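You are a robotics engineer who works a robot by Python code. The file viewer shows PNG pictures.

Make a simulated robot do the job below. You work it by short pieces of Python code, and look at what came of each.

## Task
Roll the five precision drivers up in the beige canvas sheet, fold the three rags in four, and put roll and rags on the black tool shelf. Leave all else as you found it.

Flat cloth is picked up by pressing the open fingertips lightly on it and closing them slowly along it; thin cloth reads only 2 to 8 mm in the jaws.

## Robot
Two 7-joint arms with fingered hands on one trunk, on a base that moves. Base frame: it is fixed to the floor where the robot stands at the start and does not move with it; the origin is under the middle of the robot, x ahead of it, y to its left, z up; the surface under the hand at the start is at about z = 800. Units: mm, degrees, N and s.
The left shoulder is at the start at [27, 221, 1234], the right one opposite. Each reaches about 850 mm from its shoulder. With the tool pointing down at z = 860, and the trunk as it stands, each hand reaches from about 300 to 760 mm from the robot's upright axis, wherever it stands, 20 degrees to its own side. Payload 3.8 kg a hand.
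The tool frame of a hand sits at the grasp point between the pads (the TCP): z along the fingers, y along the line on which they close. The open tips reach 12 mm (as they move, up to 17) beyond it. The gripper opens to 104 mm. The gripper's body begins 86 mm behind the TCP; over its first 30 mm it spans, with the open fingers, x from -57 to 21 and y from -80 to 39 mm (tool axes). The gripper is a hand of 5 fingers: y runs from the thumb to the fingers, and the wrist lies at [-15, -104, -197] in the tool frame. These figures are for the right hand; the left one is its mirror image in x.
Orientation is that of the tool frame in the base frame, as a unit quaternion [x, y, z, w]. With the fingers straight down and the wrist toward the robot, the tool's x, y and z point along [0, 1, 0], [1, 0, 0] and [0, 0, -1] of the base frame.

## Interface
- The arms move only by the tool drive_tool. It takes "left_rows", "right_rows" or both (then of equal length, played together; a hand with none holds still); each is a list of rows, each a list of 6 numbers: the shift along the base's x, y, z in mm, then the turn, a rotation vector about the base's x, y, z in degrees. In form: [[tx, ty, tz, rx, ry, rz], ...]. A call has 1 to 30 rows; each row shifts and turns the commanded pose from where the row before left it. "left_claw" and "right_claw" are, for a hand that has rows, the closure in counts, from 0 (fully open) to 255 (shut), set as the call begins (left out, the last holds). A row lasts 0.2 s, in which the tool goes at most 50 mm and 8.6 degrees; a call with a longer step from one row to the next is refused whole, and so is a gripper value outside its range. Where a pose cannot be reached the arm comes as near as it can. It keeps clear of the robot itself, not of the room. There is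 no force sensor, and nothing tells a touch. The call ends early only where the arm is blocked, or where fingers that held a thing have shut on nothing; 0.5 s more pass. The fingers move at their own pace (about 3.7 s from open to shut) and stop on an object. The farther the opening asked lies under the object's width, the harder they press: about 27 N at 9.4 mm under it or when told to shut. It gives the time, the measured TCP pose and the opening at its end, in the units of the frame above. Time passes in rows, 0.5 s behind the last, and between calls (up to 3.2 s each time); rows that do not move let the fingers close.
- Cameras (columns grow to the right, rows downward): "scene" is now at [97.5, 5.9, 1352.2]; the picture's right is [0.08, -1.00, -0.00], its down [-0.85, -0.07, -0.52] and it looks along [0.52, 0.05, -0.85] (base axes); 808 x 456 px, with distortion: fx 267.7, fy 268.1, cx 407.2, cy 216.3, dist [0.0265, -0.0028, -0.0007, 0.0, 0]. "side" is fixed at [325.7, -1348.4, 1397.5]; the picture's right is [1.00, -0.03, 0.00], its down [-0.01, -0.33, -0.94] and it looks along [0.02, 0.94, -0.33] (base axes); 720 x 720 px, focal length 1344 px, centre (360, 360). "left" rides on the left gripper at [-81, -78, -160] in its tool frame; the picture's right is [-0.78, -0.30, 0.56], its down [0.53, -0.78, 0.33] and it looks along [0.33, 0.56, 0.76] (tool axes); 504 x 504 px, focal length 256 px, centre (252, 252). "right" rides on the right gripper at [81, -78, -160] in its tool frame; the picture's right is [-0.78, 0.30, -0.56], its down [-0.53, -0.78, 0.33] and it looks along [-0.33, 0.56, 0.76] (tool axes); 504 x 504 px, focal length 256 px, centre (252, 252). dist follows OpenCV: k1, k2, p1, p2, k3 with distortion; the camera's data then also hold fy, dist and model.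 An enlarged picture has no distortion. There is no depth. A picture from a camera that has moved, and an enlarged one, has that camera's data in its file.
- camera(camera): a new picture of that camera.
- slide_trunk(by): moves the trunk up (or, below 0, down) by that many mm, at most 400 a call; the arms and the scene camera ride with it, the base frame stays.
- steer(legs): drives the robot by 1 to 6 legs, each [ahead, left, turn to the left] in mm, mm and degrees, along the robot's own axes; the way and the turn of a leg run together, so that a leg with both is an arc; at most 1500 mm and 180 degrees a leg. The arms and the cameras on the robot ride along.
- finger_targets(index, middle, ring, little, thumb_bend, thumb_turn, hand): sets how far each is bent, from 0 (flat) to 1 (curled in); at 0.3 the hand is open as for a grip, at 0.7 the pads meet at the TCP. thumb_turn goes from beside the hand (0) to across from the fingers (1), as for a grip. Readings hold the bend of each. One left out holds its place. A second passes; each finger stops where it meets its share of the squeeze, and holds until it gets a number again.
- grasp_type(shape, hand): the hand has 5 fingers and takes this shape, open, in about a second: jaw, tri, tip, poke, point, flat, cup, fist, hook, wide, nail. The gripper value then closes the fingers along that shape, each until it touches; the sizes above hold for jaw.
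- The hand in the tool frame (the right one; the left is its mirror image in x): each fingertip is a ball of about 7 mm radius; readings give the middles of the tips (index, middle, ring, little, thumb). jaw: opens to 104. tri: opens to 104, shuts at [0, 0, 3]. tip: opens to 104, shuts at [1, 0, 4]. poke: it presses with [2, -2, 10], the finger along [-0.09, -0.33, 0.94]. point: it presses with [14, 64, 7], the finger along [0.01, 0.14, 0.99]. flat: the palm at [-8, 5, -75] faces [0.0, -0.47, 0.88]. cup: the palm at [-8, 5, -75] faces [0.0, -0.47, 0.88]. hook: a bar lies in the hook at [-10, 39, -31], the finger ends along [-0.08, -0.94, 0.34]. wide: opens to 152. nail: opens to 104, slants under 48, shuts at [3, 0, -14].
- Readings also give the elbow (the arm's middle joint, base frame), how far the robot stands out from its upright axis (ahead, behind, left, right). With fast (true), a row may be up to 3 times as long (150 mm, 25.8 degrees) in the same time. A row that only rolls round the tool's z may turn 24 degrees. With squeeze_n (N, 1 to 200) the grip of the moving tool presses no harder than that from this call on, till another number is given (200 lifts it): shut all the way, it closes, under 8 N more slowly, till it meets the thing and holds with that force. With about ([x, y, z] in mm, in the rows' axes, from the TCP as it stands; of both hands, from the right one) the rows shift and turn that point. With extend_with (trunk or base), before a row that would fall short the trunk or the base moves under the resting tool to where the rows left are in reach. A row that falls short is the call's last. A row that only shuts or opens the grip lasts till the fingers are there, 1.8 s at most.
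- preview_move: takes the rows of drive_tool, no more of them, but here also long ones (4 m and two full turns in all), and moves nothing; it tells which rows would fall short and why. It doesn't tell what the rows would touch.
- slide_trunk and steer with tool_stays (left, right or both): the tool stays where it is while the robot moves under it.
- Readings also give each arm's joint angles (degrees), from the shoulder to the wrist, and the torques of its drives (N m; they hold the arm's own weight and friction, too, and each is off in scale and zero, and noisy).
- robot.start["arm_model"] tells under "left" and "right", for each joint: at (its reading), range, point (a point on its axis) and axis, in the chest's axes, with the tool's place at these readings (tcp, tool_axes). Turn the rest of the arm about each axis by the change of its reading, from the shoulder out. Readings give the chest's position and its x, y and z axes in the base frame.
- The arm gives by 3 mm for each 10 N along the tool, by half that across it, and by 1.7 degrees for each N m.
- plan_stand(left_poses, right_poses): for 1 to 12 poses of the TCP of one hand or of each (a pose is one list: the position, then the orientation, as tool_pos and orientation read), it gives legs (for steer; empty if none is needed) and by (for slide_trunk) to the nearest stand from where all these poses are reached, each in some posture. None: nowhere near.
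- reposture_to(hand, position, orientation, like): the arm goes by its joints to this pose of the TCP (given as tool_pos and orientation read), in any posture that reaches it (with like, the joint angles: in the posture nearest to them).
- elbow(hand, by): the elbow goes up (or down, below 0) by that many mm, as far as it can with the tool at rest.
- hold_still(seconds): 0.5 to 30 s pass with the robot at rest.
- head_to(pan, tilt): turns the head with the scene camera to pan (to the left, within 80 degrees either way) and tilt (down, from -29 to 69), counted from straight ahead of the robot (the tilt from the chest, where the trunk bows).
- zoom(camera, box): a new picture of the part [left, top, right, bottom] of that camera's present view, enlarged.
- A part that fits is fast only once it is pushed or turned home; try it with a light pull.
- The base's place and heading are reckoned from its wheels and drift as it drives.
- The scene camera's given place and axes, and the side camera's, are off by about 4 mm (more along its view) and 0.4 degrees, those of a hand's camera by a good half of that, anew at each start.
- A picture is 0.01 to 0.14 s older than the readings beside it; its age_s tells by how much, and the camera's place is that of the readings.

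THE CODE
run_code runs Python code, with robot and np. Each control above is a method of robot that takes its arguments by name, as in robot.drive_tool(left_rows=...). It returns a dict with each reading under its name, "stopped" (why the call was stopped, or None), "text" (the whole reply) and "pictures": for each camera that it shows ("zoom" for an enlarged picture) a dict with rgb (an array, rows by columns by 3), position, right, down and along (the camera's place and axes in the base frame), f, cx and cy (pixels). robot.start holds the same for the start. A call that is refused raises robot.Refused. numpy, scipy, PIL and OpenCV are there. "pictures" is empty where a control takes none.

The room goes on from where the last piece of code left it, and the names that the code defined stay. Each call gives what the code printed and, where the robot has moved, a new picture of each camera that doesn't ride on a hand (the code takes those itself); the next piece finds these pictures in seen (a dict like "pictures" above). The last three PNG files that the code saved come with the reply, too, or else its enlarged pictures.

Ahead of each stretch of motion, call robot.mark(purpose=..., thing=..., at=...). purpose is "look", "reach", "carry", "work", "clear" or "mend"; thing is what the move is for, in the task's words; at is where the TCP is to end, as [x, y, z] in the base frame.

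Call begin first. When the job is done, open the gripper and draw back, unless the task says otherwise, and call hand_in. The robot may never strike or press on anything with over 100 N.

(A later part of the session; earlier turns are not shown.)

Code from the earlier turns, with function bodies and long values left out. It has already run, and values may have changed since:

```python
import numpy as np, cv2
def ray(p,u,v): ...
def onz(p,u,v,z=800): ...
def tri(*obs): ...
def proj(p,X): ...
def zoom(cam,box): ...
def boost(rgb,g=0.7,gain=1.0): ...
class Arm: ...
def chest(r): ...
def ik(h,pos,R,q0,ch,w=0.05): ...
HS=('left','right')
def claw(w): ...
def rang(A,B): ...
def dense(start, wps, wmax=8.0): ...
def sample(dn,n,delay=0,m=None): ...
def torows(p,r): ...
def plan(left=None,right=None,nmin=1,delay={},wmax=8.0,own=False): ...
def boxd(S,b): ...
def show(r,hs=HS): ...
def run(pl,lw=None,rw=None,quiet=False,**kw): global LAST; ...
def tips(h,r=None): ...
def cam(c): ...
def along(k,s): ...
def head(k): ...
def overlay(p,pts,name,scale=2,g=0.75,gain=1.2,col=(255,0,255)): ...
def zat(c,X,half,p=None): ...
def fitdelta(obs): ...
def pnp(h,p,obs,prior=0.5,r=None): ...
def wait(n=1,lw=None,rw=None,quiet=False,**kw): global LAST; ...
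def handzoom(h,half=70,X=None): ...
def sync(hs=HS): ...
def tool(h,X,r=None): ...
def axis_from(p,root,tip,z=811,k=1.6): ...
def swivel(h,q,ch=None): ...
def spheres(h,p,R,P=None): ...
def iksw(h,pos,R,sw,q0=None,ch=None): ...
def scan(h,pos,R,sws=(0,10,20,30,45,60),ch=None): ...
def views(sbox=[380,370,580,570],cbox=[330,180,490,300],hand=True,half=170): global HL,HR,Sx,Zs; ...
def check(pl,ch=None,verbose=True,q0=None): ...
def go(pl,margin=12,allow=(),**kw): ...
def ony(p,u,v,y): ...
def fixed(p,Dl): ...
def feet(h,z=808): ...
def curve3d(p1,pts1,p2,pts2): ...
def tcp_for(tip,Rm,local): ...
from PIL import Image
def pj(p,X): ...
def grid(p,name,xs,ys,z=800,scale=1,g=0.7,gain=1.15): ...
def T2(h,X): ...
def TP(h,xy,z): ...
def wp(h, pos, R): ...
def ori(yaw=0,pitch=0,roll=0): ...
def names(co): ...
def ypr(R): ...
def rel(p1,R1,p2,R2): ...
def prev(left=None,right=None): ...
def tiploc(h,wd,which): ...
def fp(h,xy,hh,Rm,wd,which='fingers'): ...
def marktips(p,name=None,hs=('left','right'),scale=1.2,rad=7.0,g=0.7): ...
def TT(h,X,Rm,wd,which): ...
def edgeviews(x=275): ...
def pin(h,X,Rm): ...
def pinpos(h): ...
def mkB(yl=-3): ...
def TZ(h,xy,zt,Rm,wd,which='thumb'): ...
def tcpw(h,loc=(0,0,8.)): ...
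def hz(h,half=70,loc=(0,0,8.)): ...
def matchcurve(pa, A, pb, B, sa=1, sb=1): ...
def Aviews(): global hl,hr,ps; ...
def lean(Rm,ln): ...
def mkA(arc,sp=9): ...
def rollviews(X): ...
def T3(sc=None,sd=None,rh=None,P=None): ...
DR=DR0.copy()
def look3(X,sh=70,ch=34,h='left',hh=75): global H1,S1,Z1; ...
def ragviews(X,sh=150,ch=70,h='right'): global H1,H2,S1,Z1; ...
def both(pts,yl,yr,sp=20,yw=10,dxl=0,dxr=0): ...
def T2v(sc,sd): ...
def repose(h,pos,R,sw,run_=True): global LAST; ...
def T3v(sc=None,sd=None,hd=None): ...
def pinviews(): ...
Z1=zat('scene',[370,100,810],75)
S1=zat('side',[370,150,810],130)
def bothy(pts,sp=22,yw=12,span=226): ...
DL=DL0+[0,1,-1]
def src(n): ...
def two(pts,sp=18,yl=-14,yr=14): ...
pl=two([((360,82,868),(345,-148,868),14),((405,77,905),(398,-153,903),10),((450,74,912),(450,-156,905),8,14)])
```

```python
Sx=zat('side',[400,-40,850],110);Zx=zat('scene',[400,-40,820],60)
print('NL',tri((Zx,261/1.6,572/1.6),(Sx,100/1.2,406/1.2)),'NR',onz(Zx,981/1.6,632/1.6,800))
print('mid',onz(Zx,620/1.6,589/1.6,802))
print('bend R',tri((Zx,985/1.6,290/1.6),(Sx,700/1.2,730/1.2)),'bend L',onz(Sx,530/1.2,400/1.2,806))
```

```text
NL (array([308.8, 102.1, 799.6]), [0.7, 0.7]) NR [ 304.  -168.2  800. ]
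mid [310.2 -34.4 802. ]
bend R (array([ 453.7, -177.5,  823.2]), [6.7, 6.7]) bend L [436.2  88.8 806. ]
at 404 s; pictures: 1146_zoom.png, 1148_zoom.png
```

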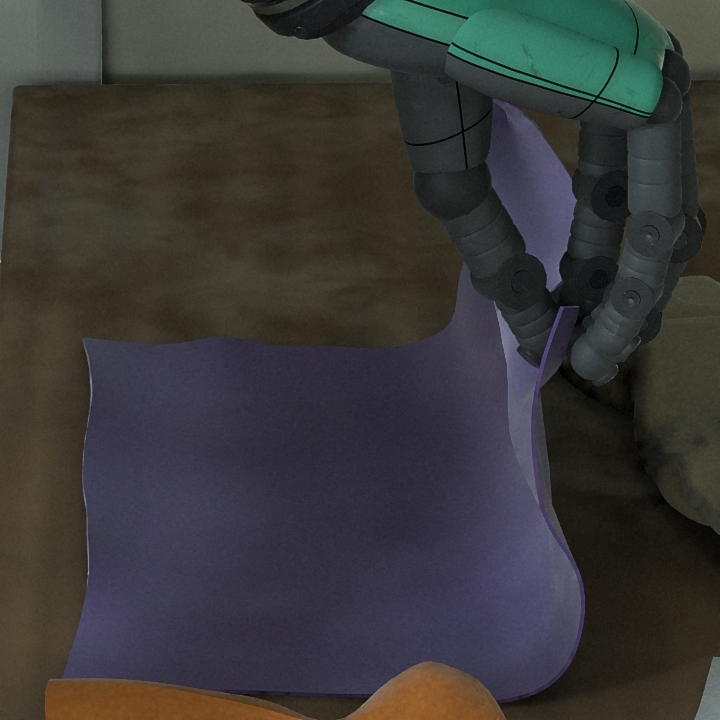

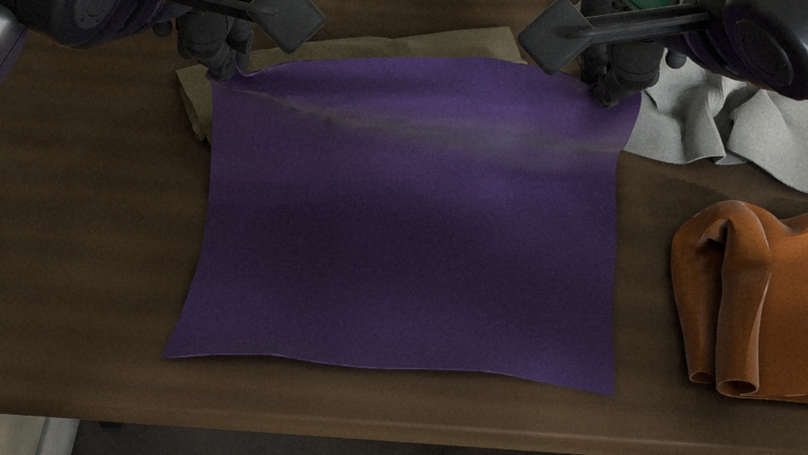

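```python
robot.mark(purpose='work',thing='purple rag: first fold',at=[326,-29,822])
pl=two([((412,79,897),(407,-153,891),9),((373,84,867),(366,-149,862),12),((346,86,840),(339,-147,837),15,14),((331,87,822),(323,-146,822),18,10)])
go(pl,quiet=True)
ragviews([350,-40,810],sh=110,ch=60)
```

```text
left end q [-14.9  22.5 -19.3 124.2  -2.5 -45.6  20. ] elbow [-112.5  279.8  966.2]
right end q [ -4.5  38.  -35.  124.7 -10.5 -49.1  44.8] elbow [ -63.2 -431.4  993. ]
rows 12 {'hands': (53, (14, 14), 0), 'left lever': (33, 16, 2)} {'q2': (np.float64(15.5), 0)}
at 406 s; pictures: scene, side, c.png, a.png, b.png
```

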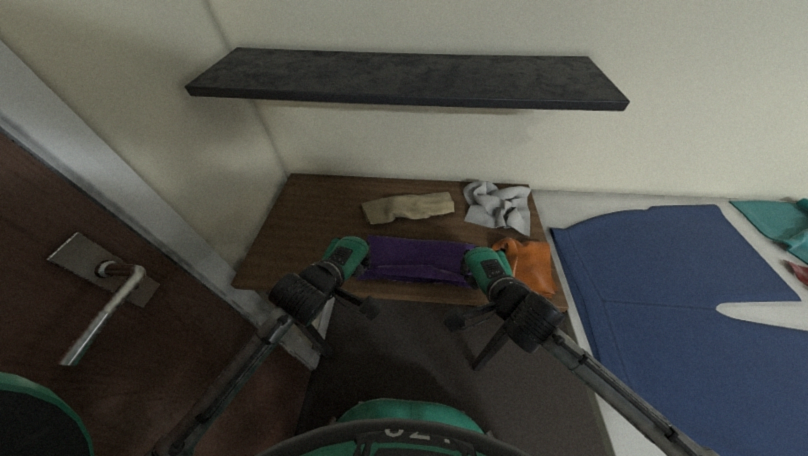

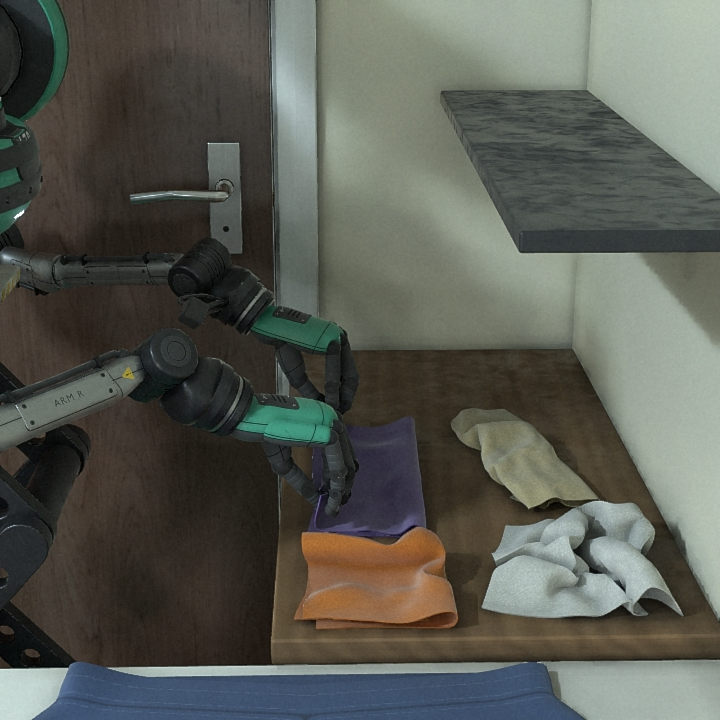

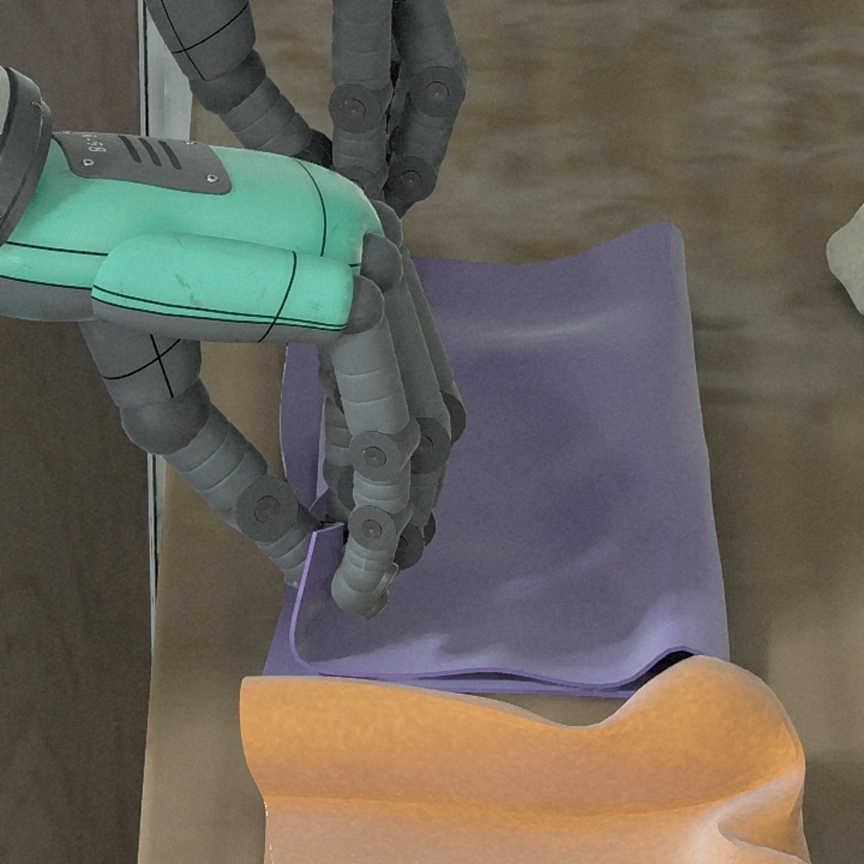

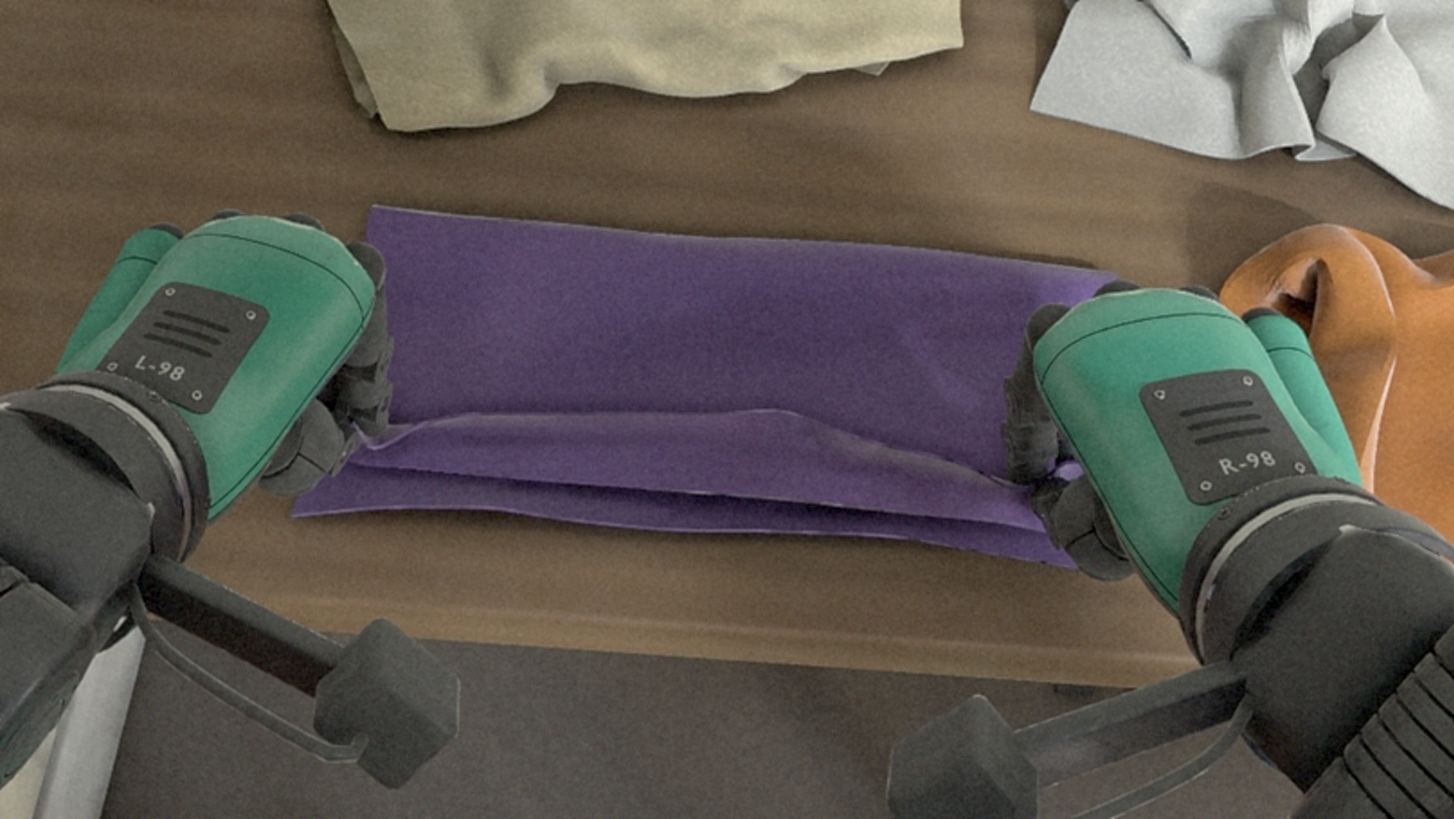

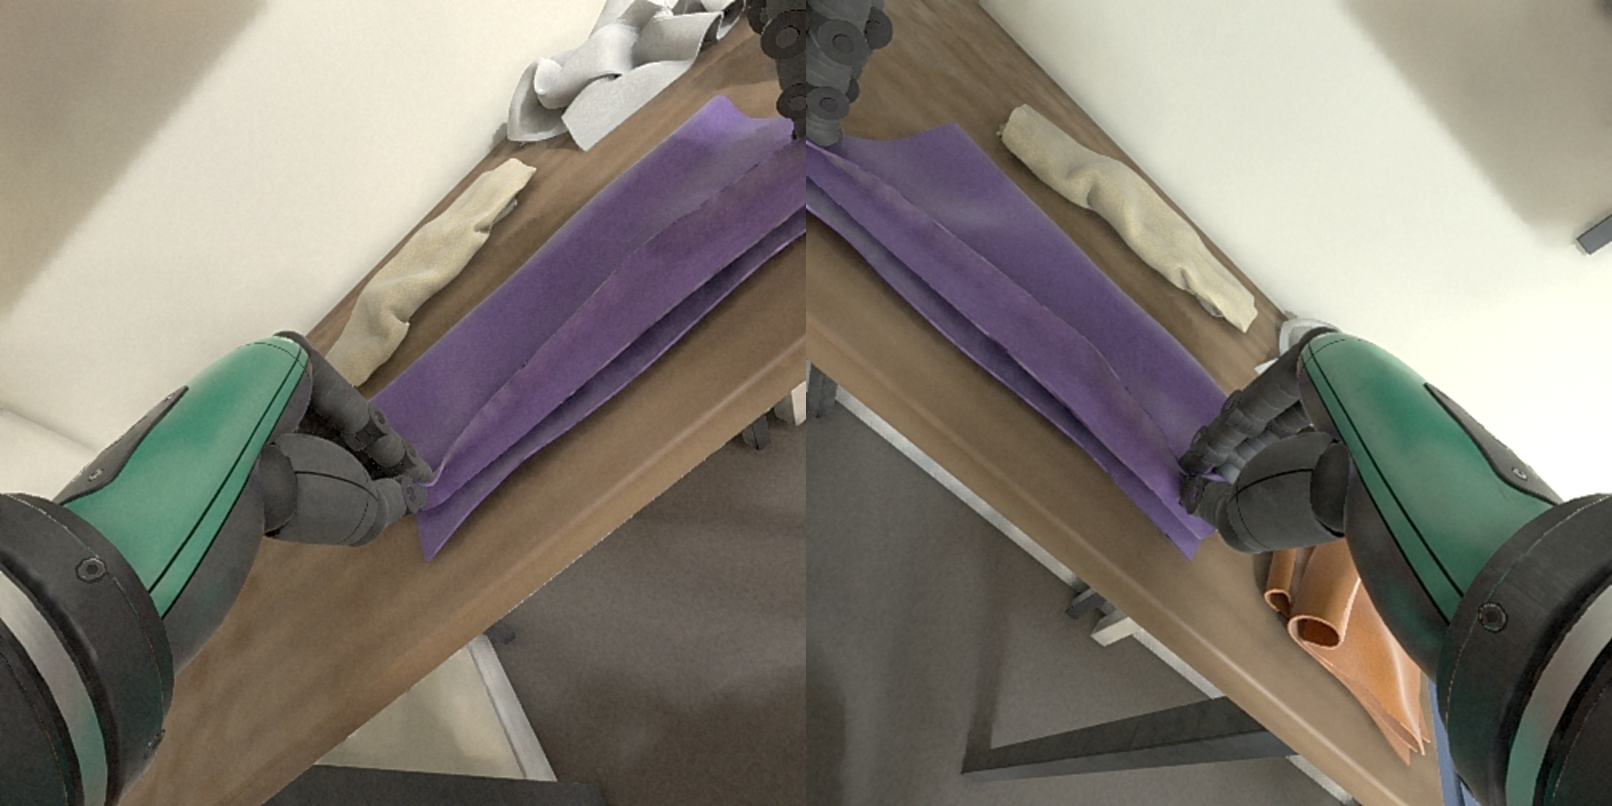

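```python
robot.mark(purpose='mend',thing='purple rag: bring the edges of the first fold together',at=[335,-29,820])
pl=two([((365,86,860),(358,-148,860),15),((410,84,898),(405,-151,896),11),((452,82,908),(448,-154,906),8,14),
        ((428,85,900),(422,-152,899),9,12),((384,88,860),(379,-150,860),13,14),((352,89,830),(347,-149,830),17,12),((340,89,820),(335,-149,820),20,8)])
go(pl,quiet=True)
ragviews([350,-40,810],sh=110,ch=60)
```

```text
left end q [-14.8  21.8 -18.6 122.5  -2.6 -42.2  19.4] elbow [-112.3  276.8  965. ]
right end q [ -4.2  37.6 -34.5 122.6 -11.7 -45.9  45.6] elbow [ -61.6 -430.1  992. ]
rows 23 {'left lever': (28, 16, 11), 'hands': (59, (14, 14), 10)} {'q2': (np.float64(16.6), 10)}
at 411 s; pictures: scene, side, c.png, a.png, b.png
```

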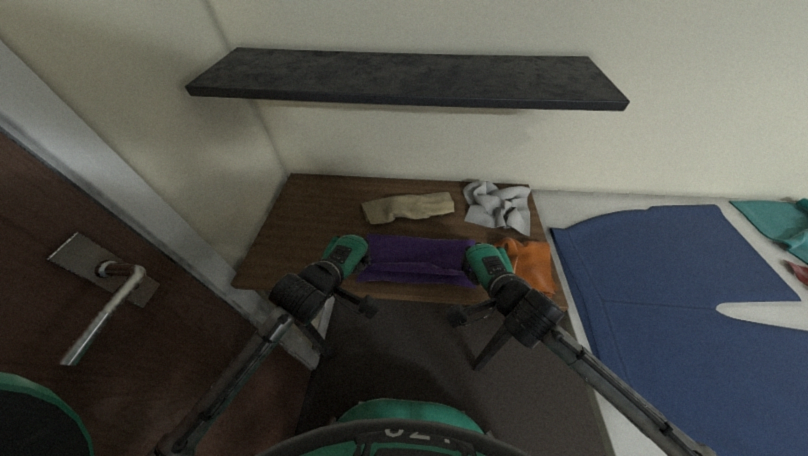

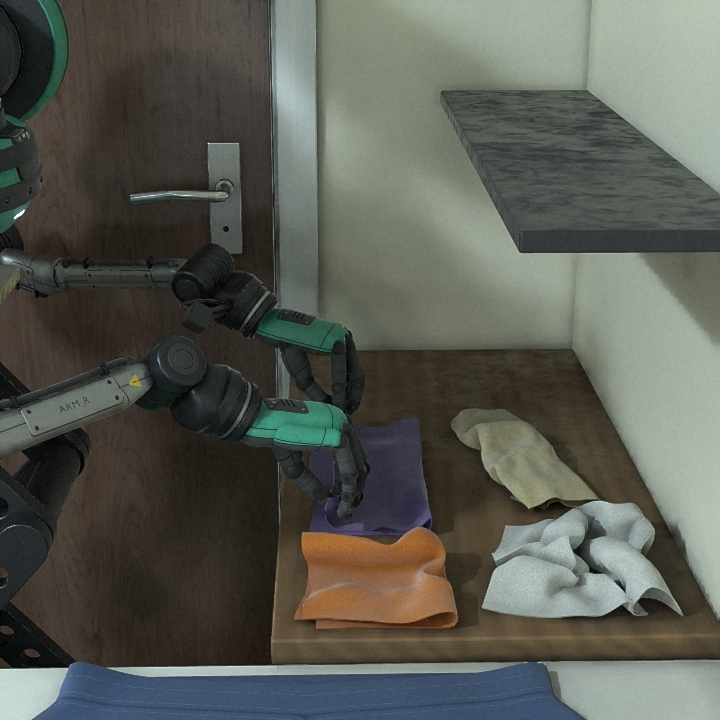

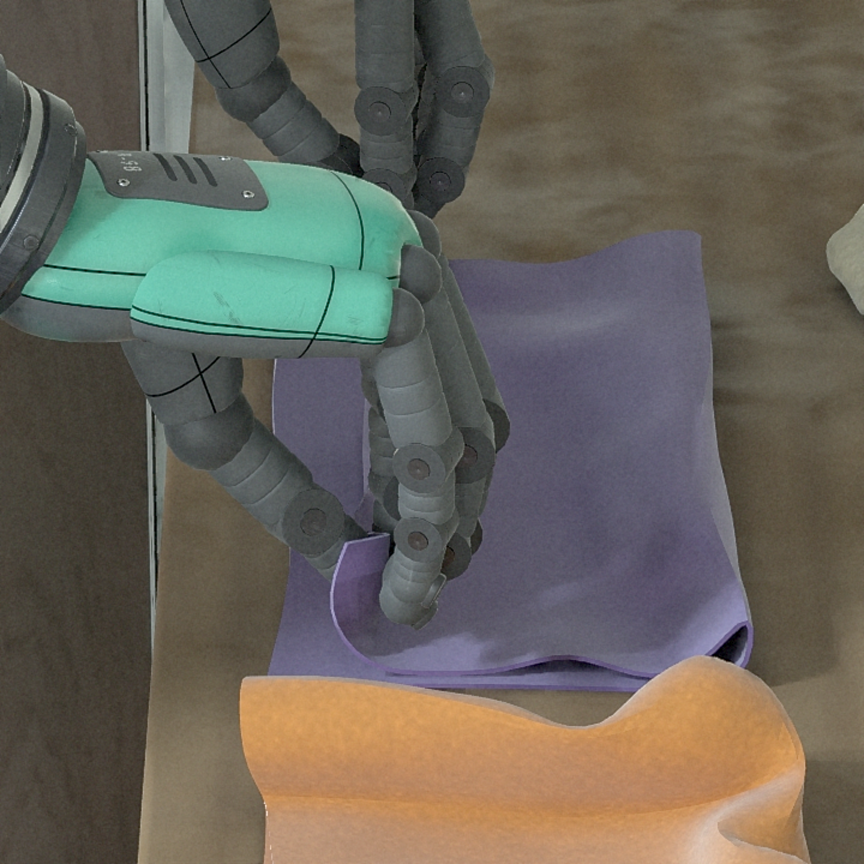

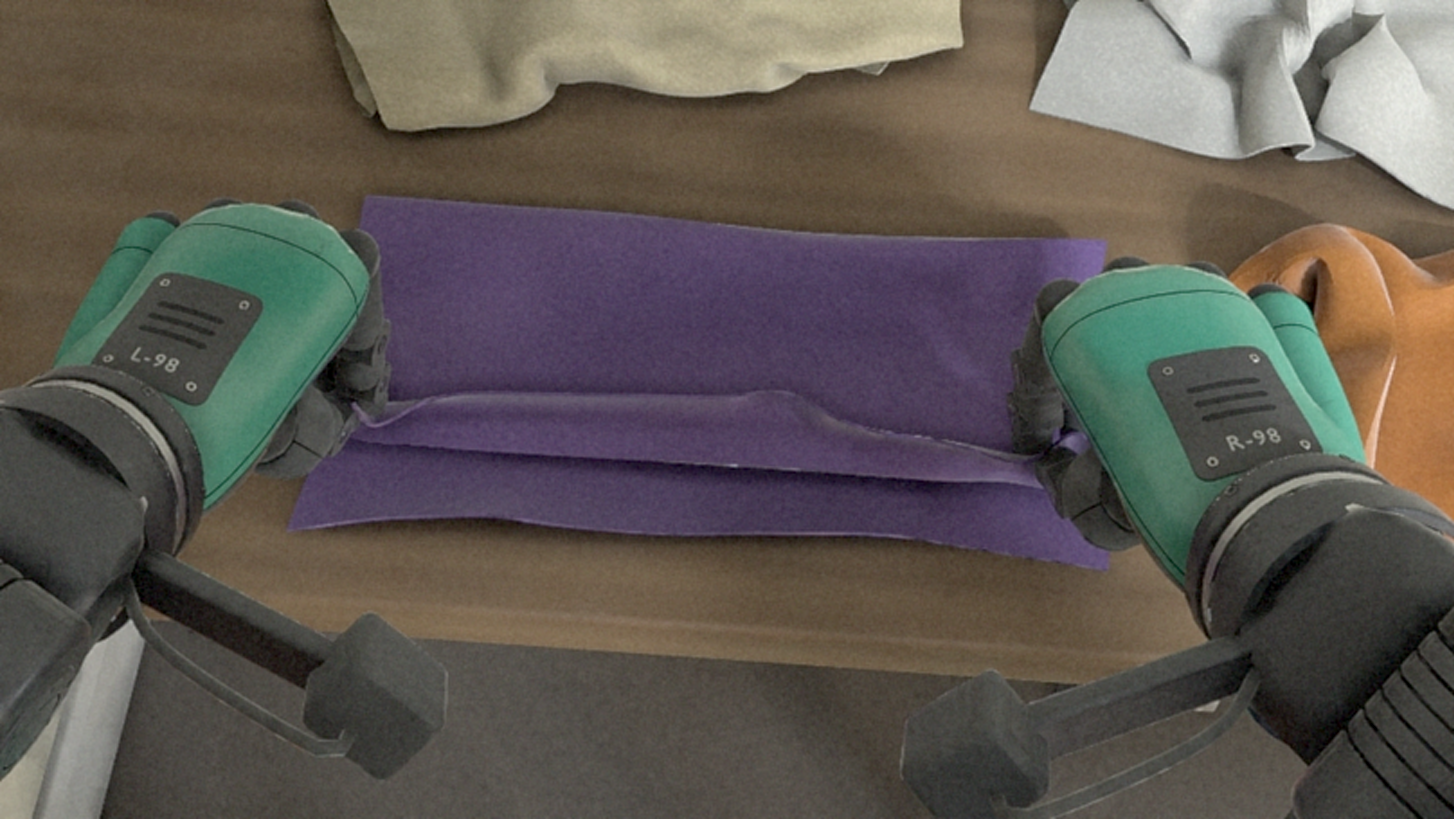

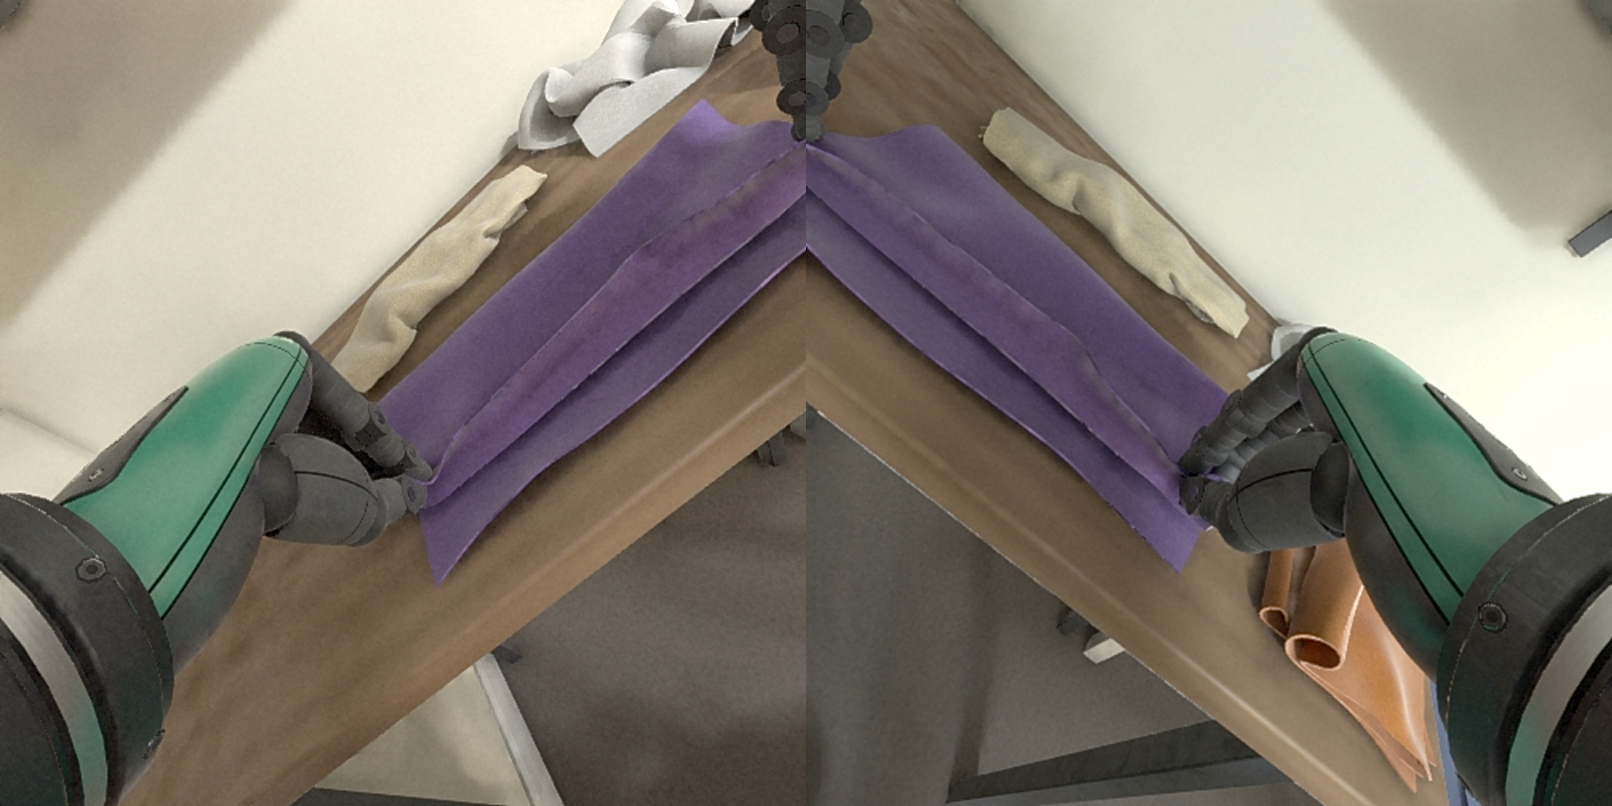

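```python
robot.mark(purpose='work',thing='purple rag: lay down the edge of the first fold',at=[312,-30,815])
pl=two([((326,91,821),(323,-150,821),24,7),((313,92,816),(311,-151,816),29,6)])
go(pl,quiet=True)
ragviews([350,-40,810],sh=110,ch=60)
```

```text
left end q [-26.7  19.1 -15.2 123.7 -11.3 -25.   21.4] elbow [-168.   265.5  979.2]
right end q [-17.5  34.7 -29.3 123.4 -31.6 -33.1  54.8] elbow [-118.6 -419.3  993.4]
rows 6 {} {'q2': (np.float64(19.1), 6)}
at 413 s; pictures: scene, side, c.png, a.png, b.png
```

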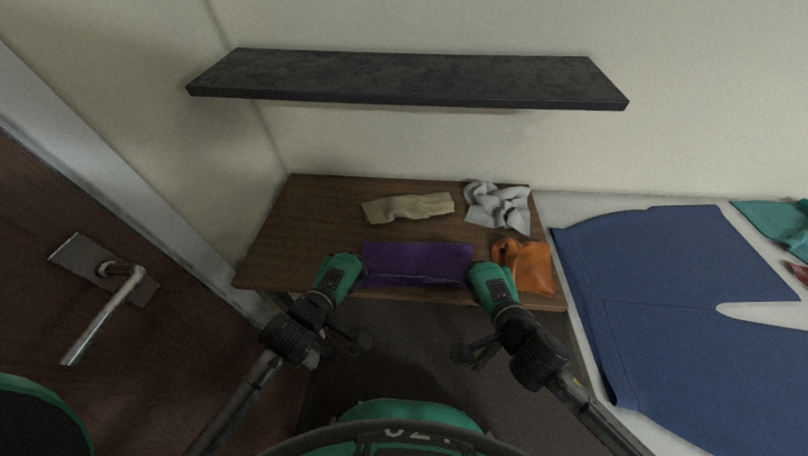

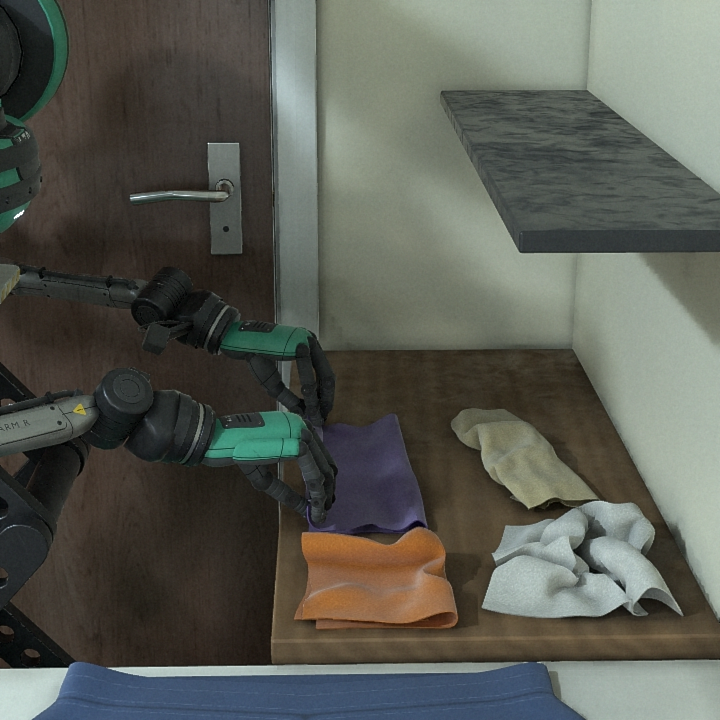

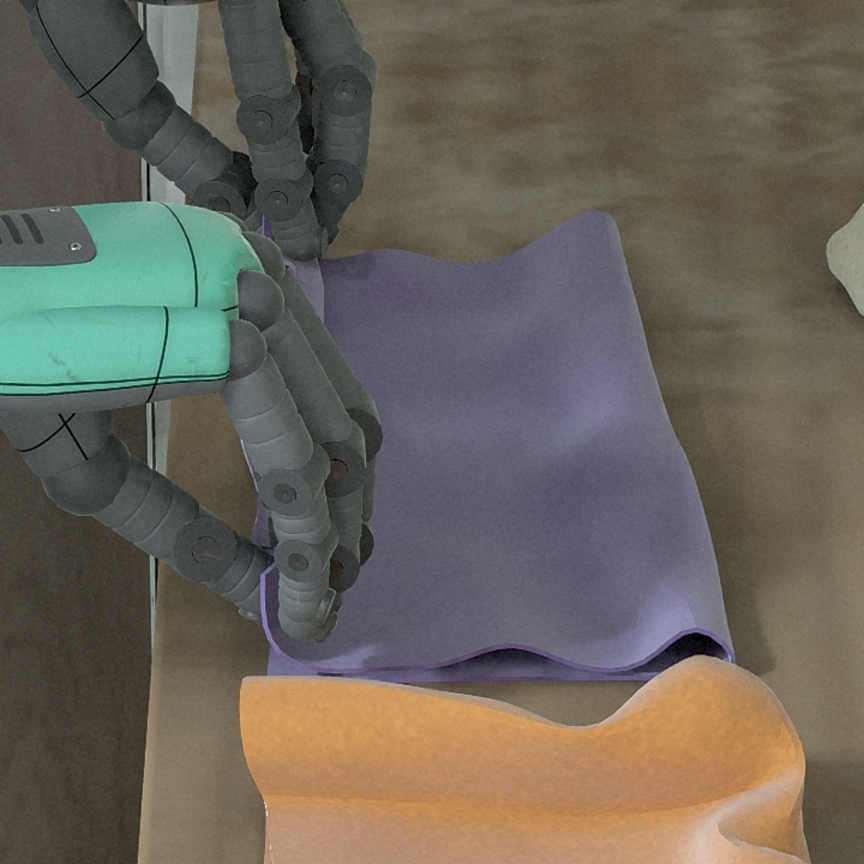

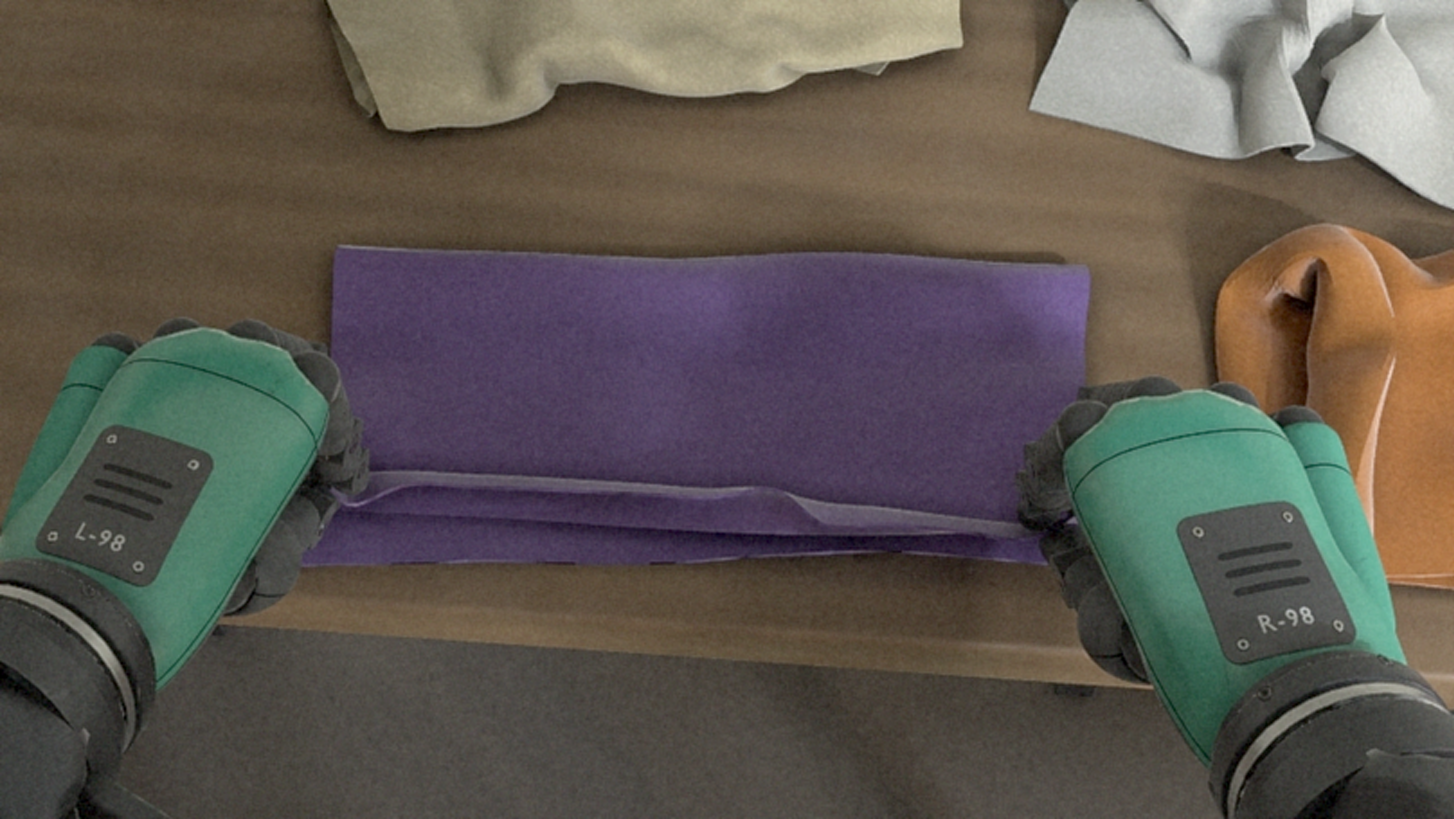

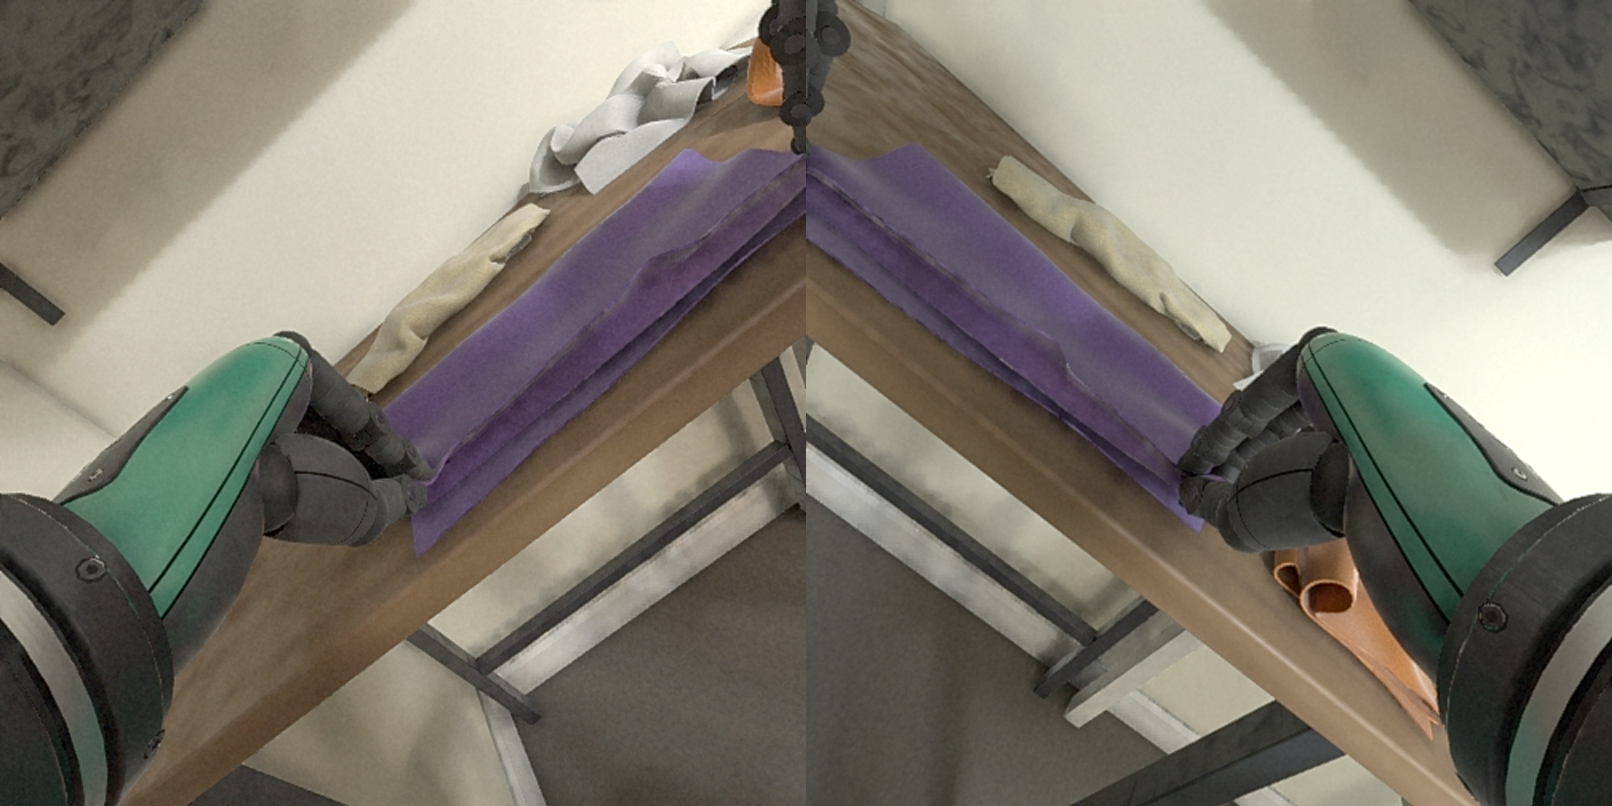

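```python
Za=zat('scene',[315,-30,810],32);marktips(Za,'a.png',hs=(),scale=1.6)
Ha=fixed(zat('right',np.array([315,-30,810])-DR,110),DR);Hb=fixed(zat('left',np.array([315,-30,810])-DL,110),DL)
Image.fromarray(np.hstack([marktips(Hb,hs=(),scale=1.6),marktips(Ha,hs=(),scale=1.6)])).save('b.png')
print('foldL',T2v((338,246),(597,211)),'foldR',T2v((1088,267),(700,630)),'edge',onz(Z1,320/1.8,565/1.8,800),onz(Z1,700/1.8,565/1.8,800),onz(Z1,1040/1.8,563/1.8,800))
print(pinpos('left'),pinpos('right'))
```

```text
foldL (array([402.5, 104.4, 816.8]), [0.9, 0.9]) foldR (array([ 415.3, -167.2,  813.5]), [1.4, 1.4]) edge [287.8  91.3 800. ] [297.3 -33.6 800. ] [ 306.5 -145.1  800. ]
[313.  92. 816.] [ 311. -151.  816.]
at 413 s; pictures: a.png, b.png
```

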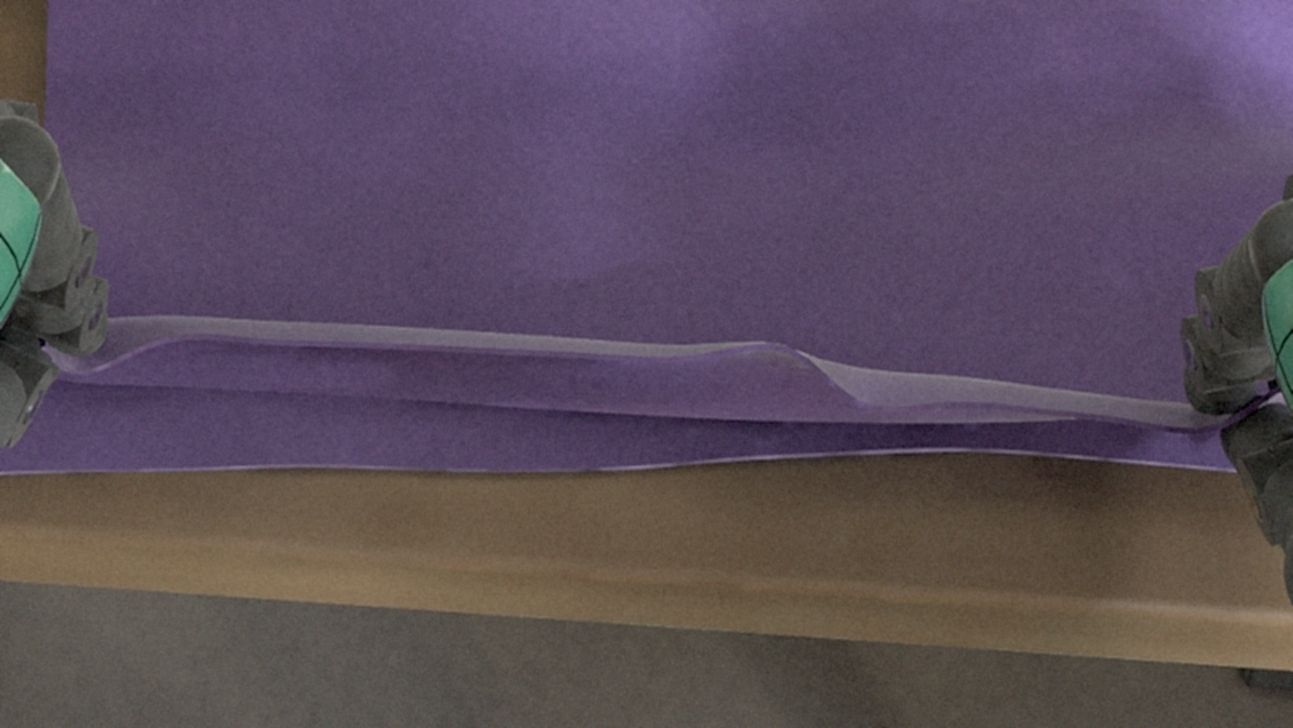

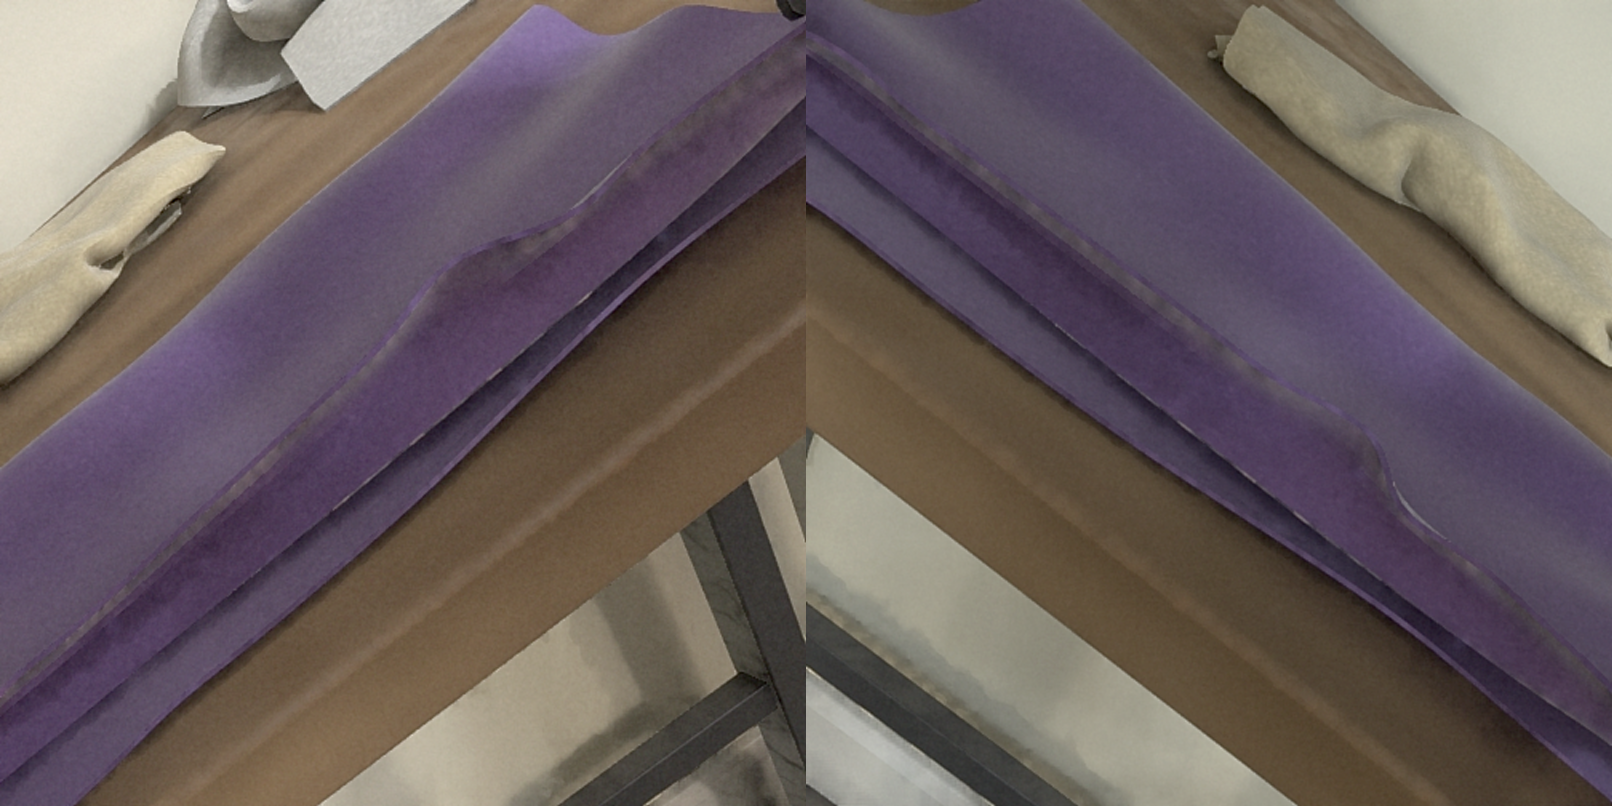

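```python
robot.mark(purpose='clear',thing='purple rag: let go of the first fold',at=[262,-30,850])
for h in HS: print(h,tips(h)+(DL if h=='left' else DR))
Rl=ori(-14,22);Rr=ori(14,22)
pl=plan(left=[(TT('left',[312,93,826],Rl,24,'fingers'),Rl,4)],right=[(TT('right',[310,-152,826],Rr,24,'fingers'),Rr,4)],nmin=5)
go(pl,lw=24,rw=24,quiet=True)
pl=plan(left=[(TT('left',[299,94,821],Rl,24,'fingers'),Rl,7),(TT('left',[280,95,818],Rl,24,'fingers'),Rl,8),(TT('left',[262,105,850],Rl,24,'fingers'),Rl,16)],
        right=[(TT('right',[298,-152,820],Rr,24,'fingers'),Rr,7),(TT('right',[283,-152,817],Rr,24,'fingers'),Rr,8),(TT('right',[272,-152,850],ori(14,10),24,'fingers'),ori(14,10),16)])
go(pl)
ragviews([350,-40,810],sh=110,ch=60)
```

```text
left [[314.4  85.8 817.8]
 [317.8 100.7 817. ]
 [320.  118.4 818.7]
 [318.5 132.9 832.9]
 [309.9  93.7 814.5]]
right [[ 314.1 -141.8  820.9]
 [ 318.3 -159.3  819.1]
 [ 316.5 -176.   821.5]
 [ 316.2 -191.8  833.5]
 [ 306.7 -150.8  817. ]]
left end q [-26.9  22.3 -16.  128.5  -7.6 -35.6  20.8] elbow [-166.3  280.5  984.2]
right end q [-15.5  39.6 -31.7 128.2 -21.5 -42.3  50.6] elbow [-106.4 -439.1 1004.3]
rows 6 {} {'q2': (np.float64(19.2), 0)}
left end q [-39.5  25.5 -12.4 138.6 -10.6 -34.   23.5] elbow [-213.3  297.3 1020.1]
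right end q [-11.9  43.6 -32.8 138.5  -5.8 -61.3  43.5] elbow [ -88.9 -454.7 1013.6]
rows 8 {'left leftwall': (32, 16, 8)} {'q2': (np.float64(22.6), 5)}
t 416.8 stopped None chest [-93.4, -43.9, 1237.0]
left [243.6  96.1 850.7] err [-0.3 -1.2 -0.5] 0.4 w 24.8 elbow [-212.9, 297.0, 1020.0] q [-39.5, 25.5, -12.4, 138.6, -10.2, -33.8, 23.2] tq [-0.15, 1.86, 0.8, 7.33, -0.18, 0.94, -0.04]
    tips [[-6.5, 19.3, 3.9], [10.9, 18.5, 3.8], [27.5, 18.9, 1.0], [43.5, 21.8, -11.9], [-0.1, -19.9, 3.0]]
right [ 254.2 -155.9  857.4] err [-0.3  1.5  1.6] 0.4 w 23.6 elbow [-89.9, -452.0, 1012.0] q [-12.0, 43.0, -32.7, 138.7, -5.7, -61.9, 43.2] tq [3.94, 3.36, 4.61, 7.24, -0.37, 0.78, -0.02]
    tips [[5.3, 18.5, 4.5], [-11.4, 20.0, 3.4], [-28.4, 19.4, 0.6], [-42.8, 20.9, -12.5], [0.8, -19.9, 3.5]]
at 417 s; pictures: scene, side, c.png, a.png, b.png
```

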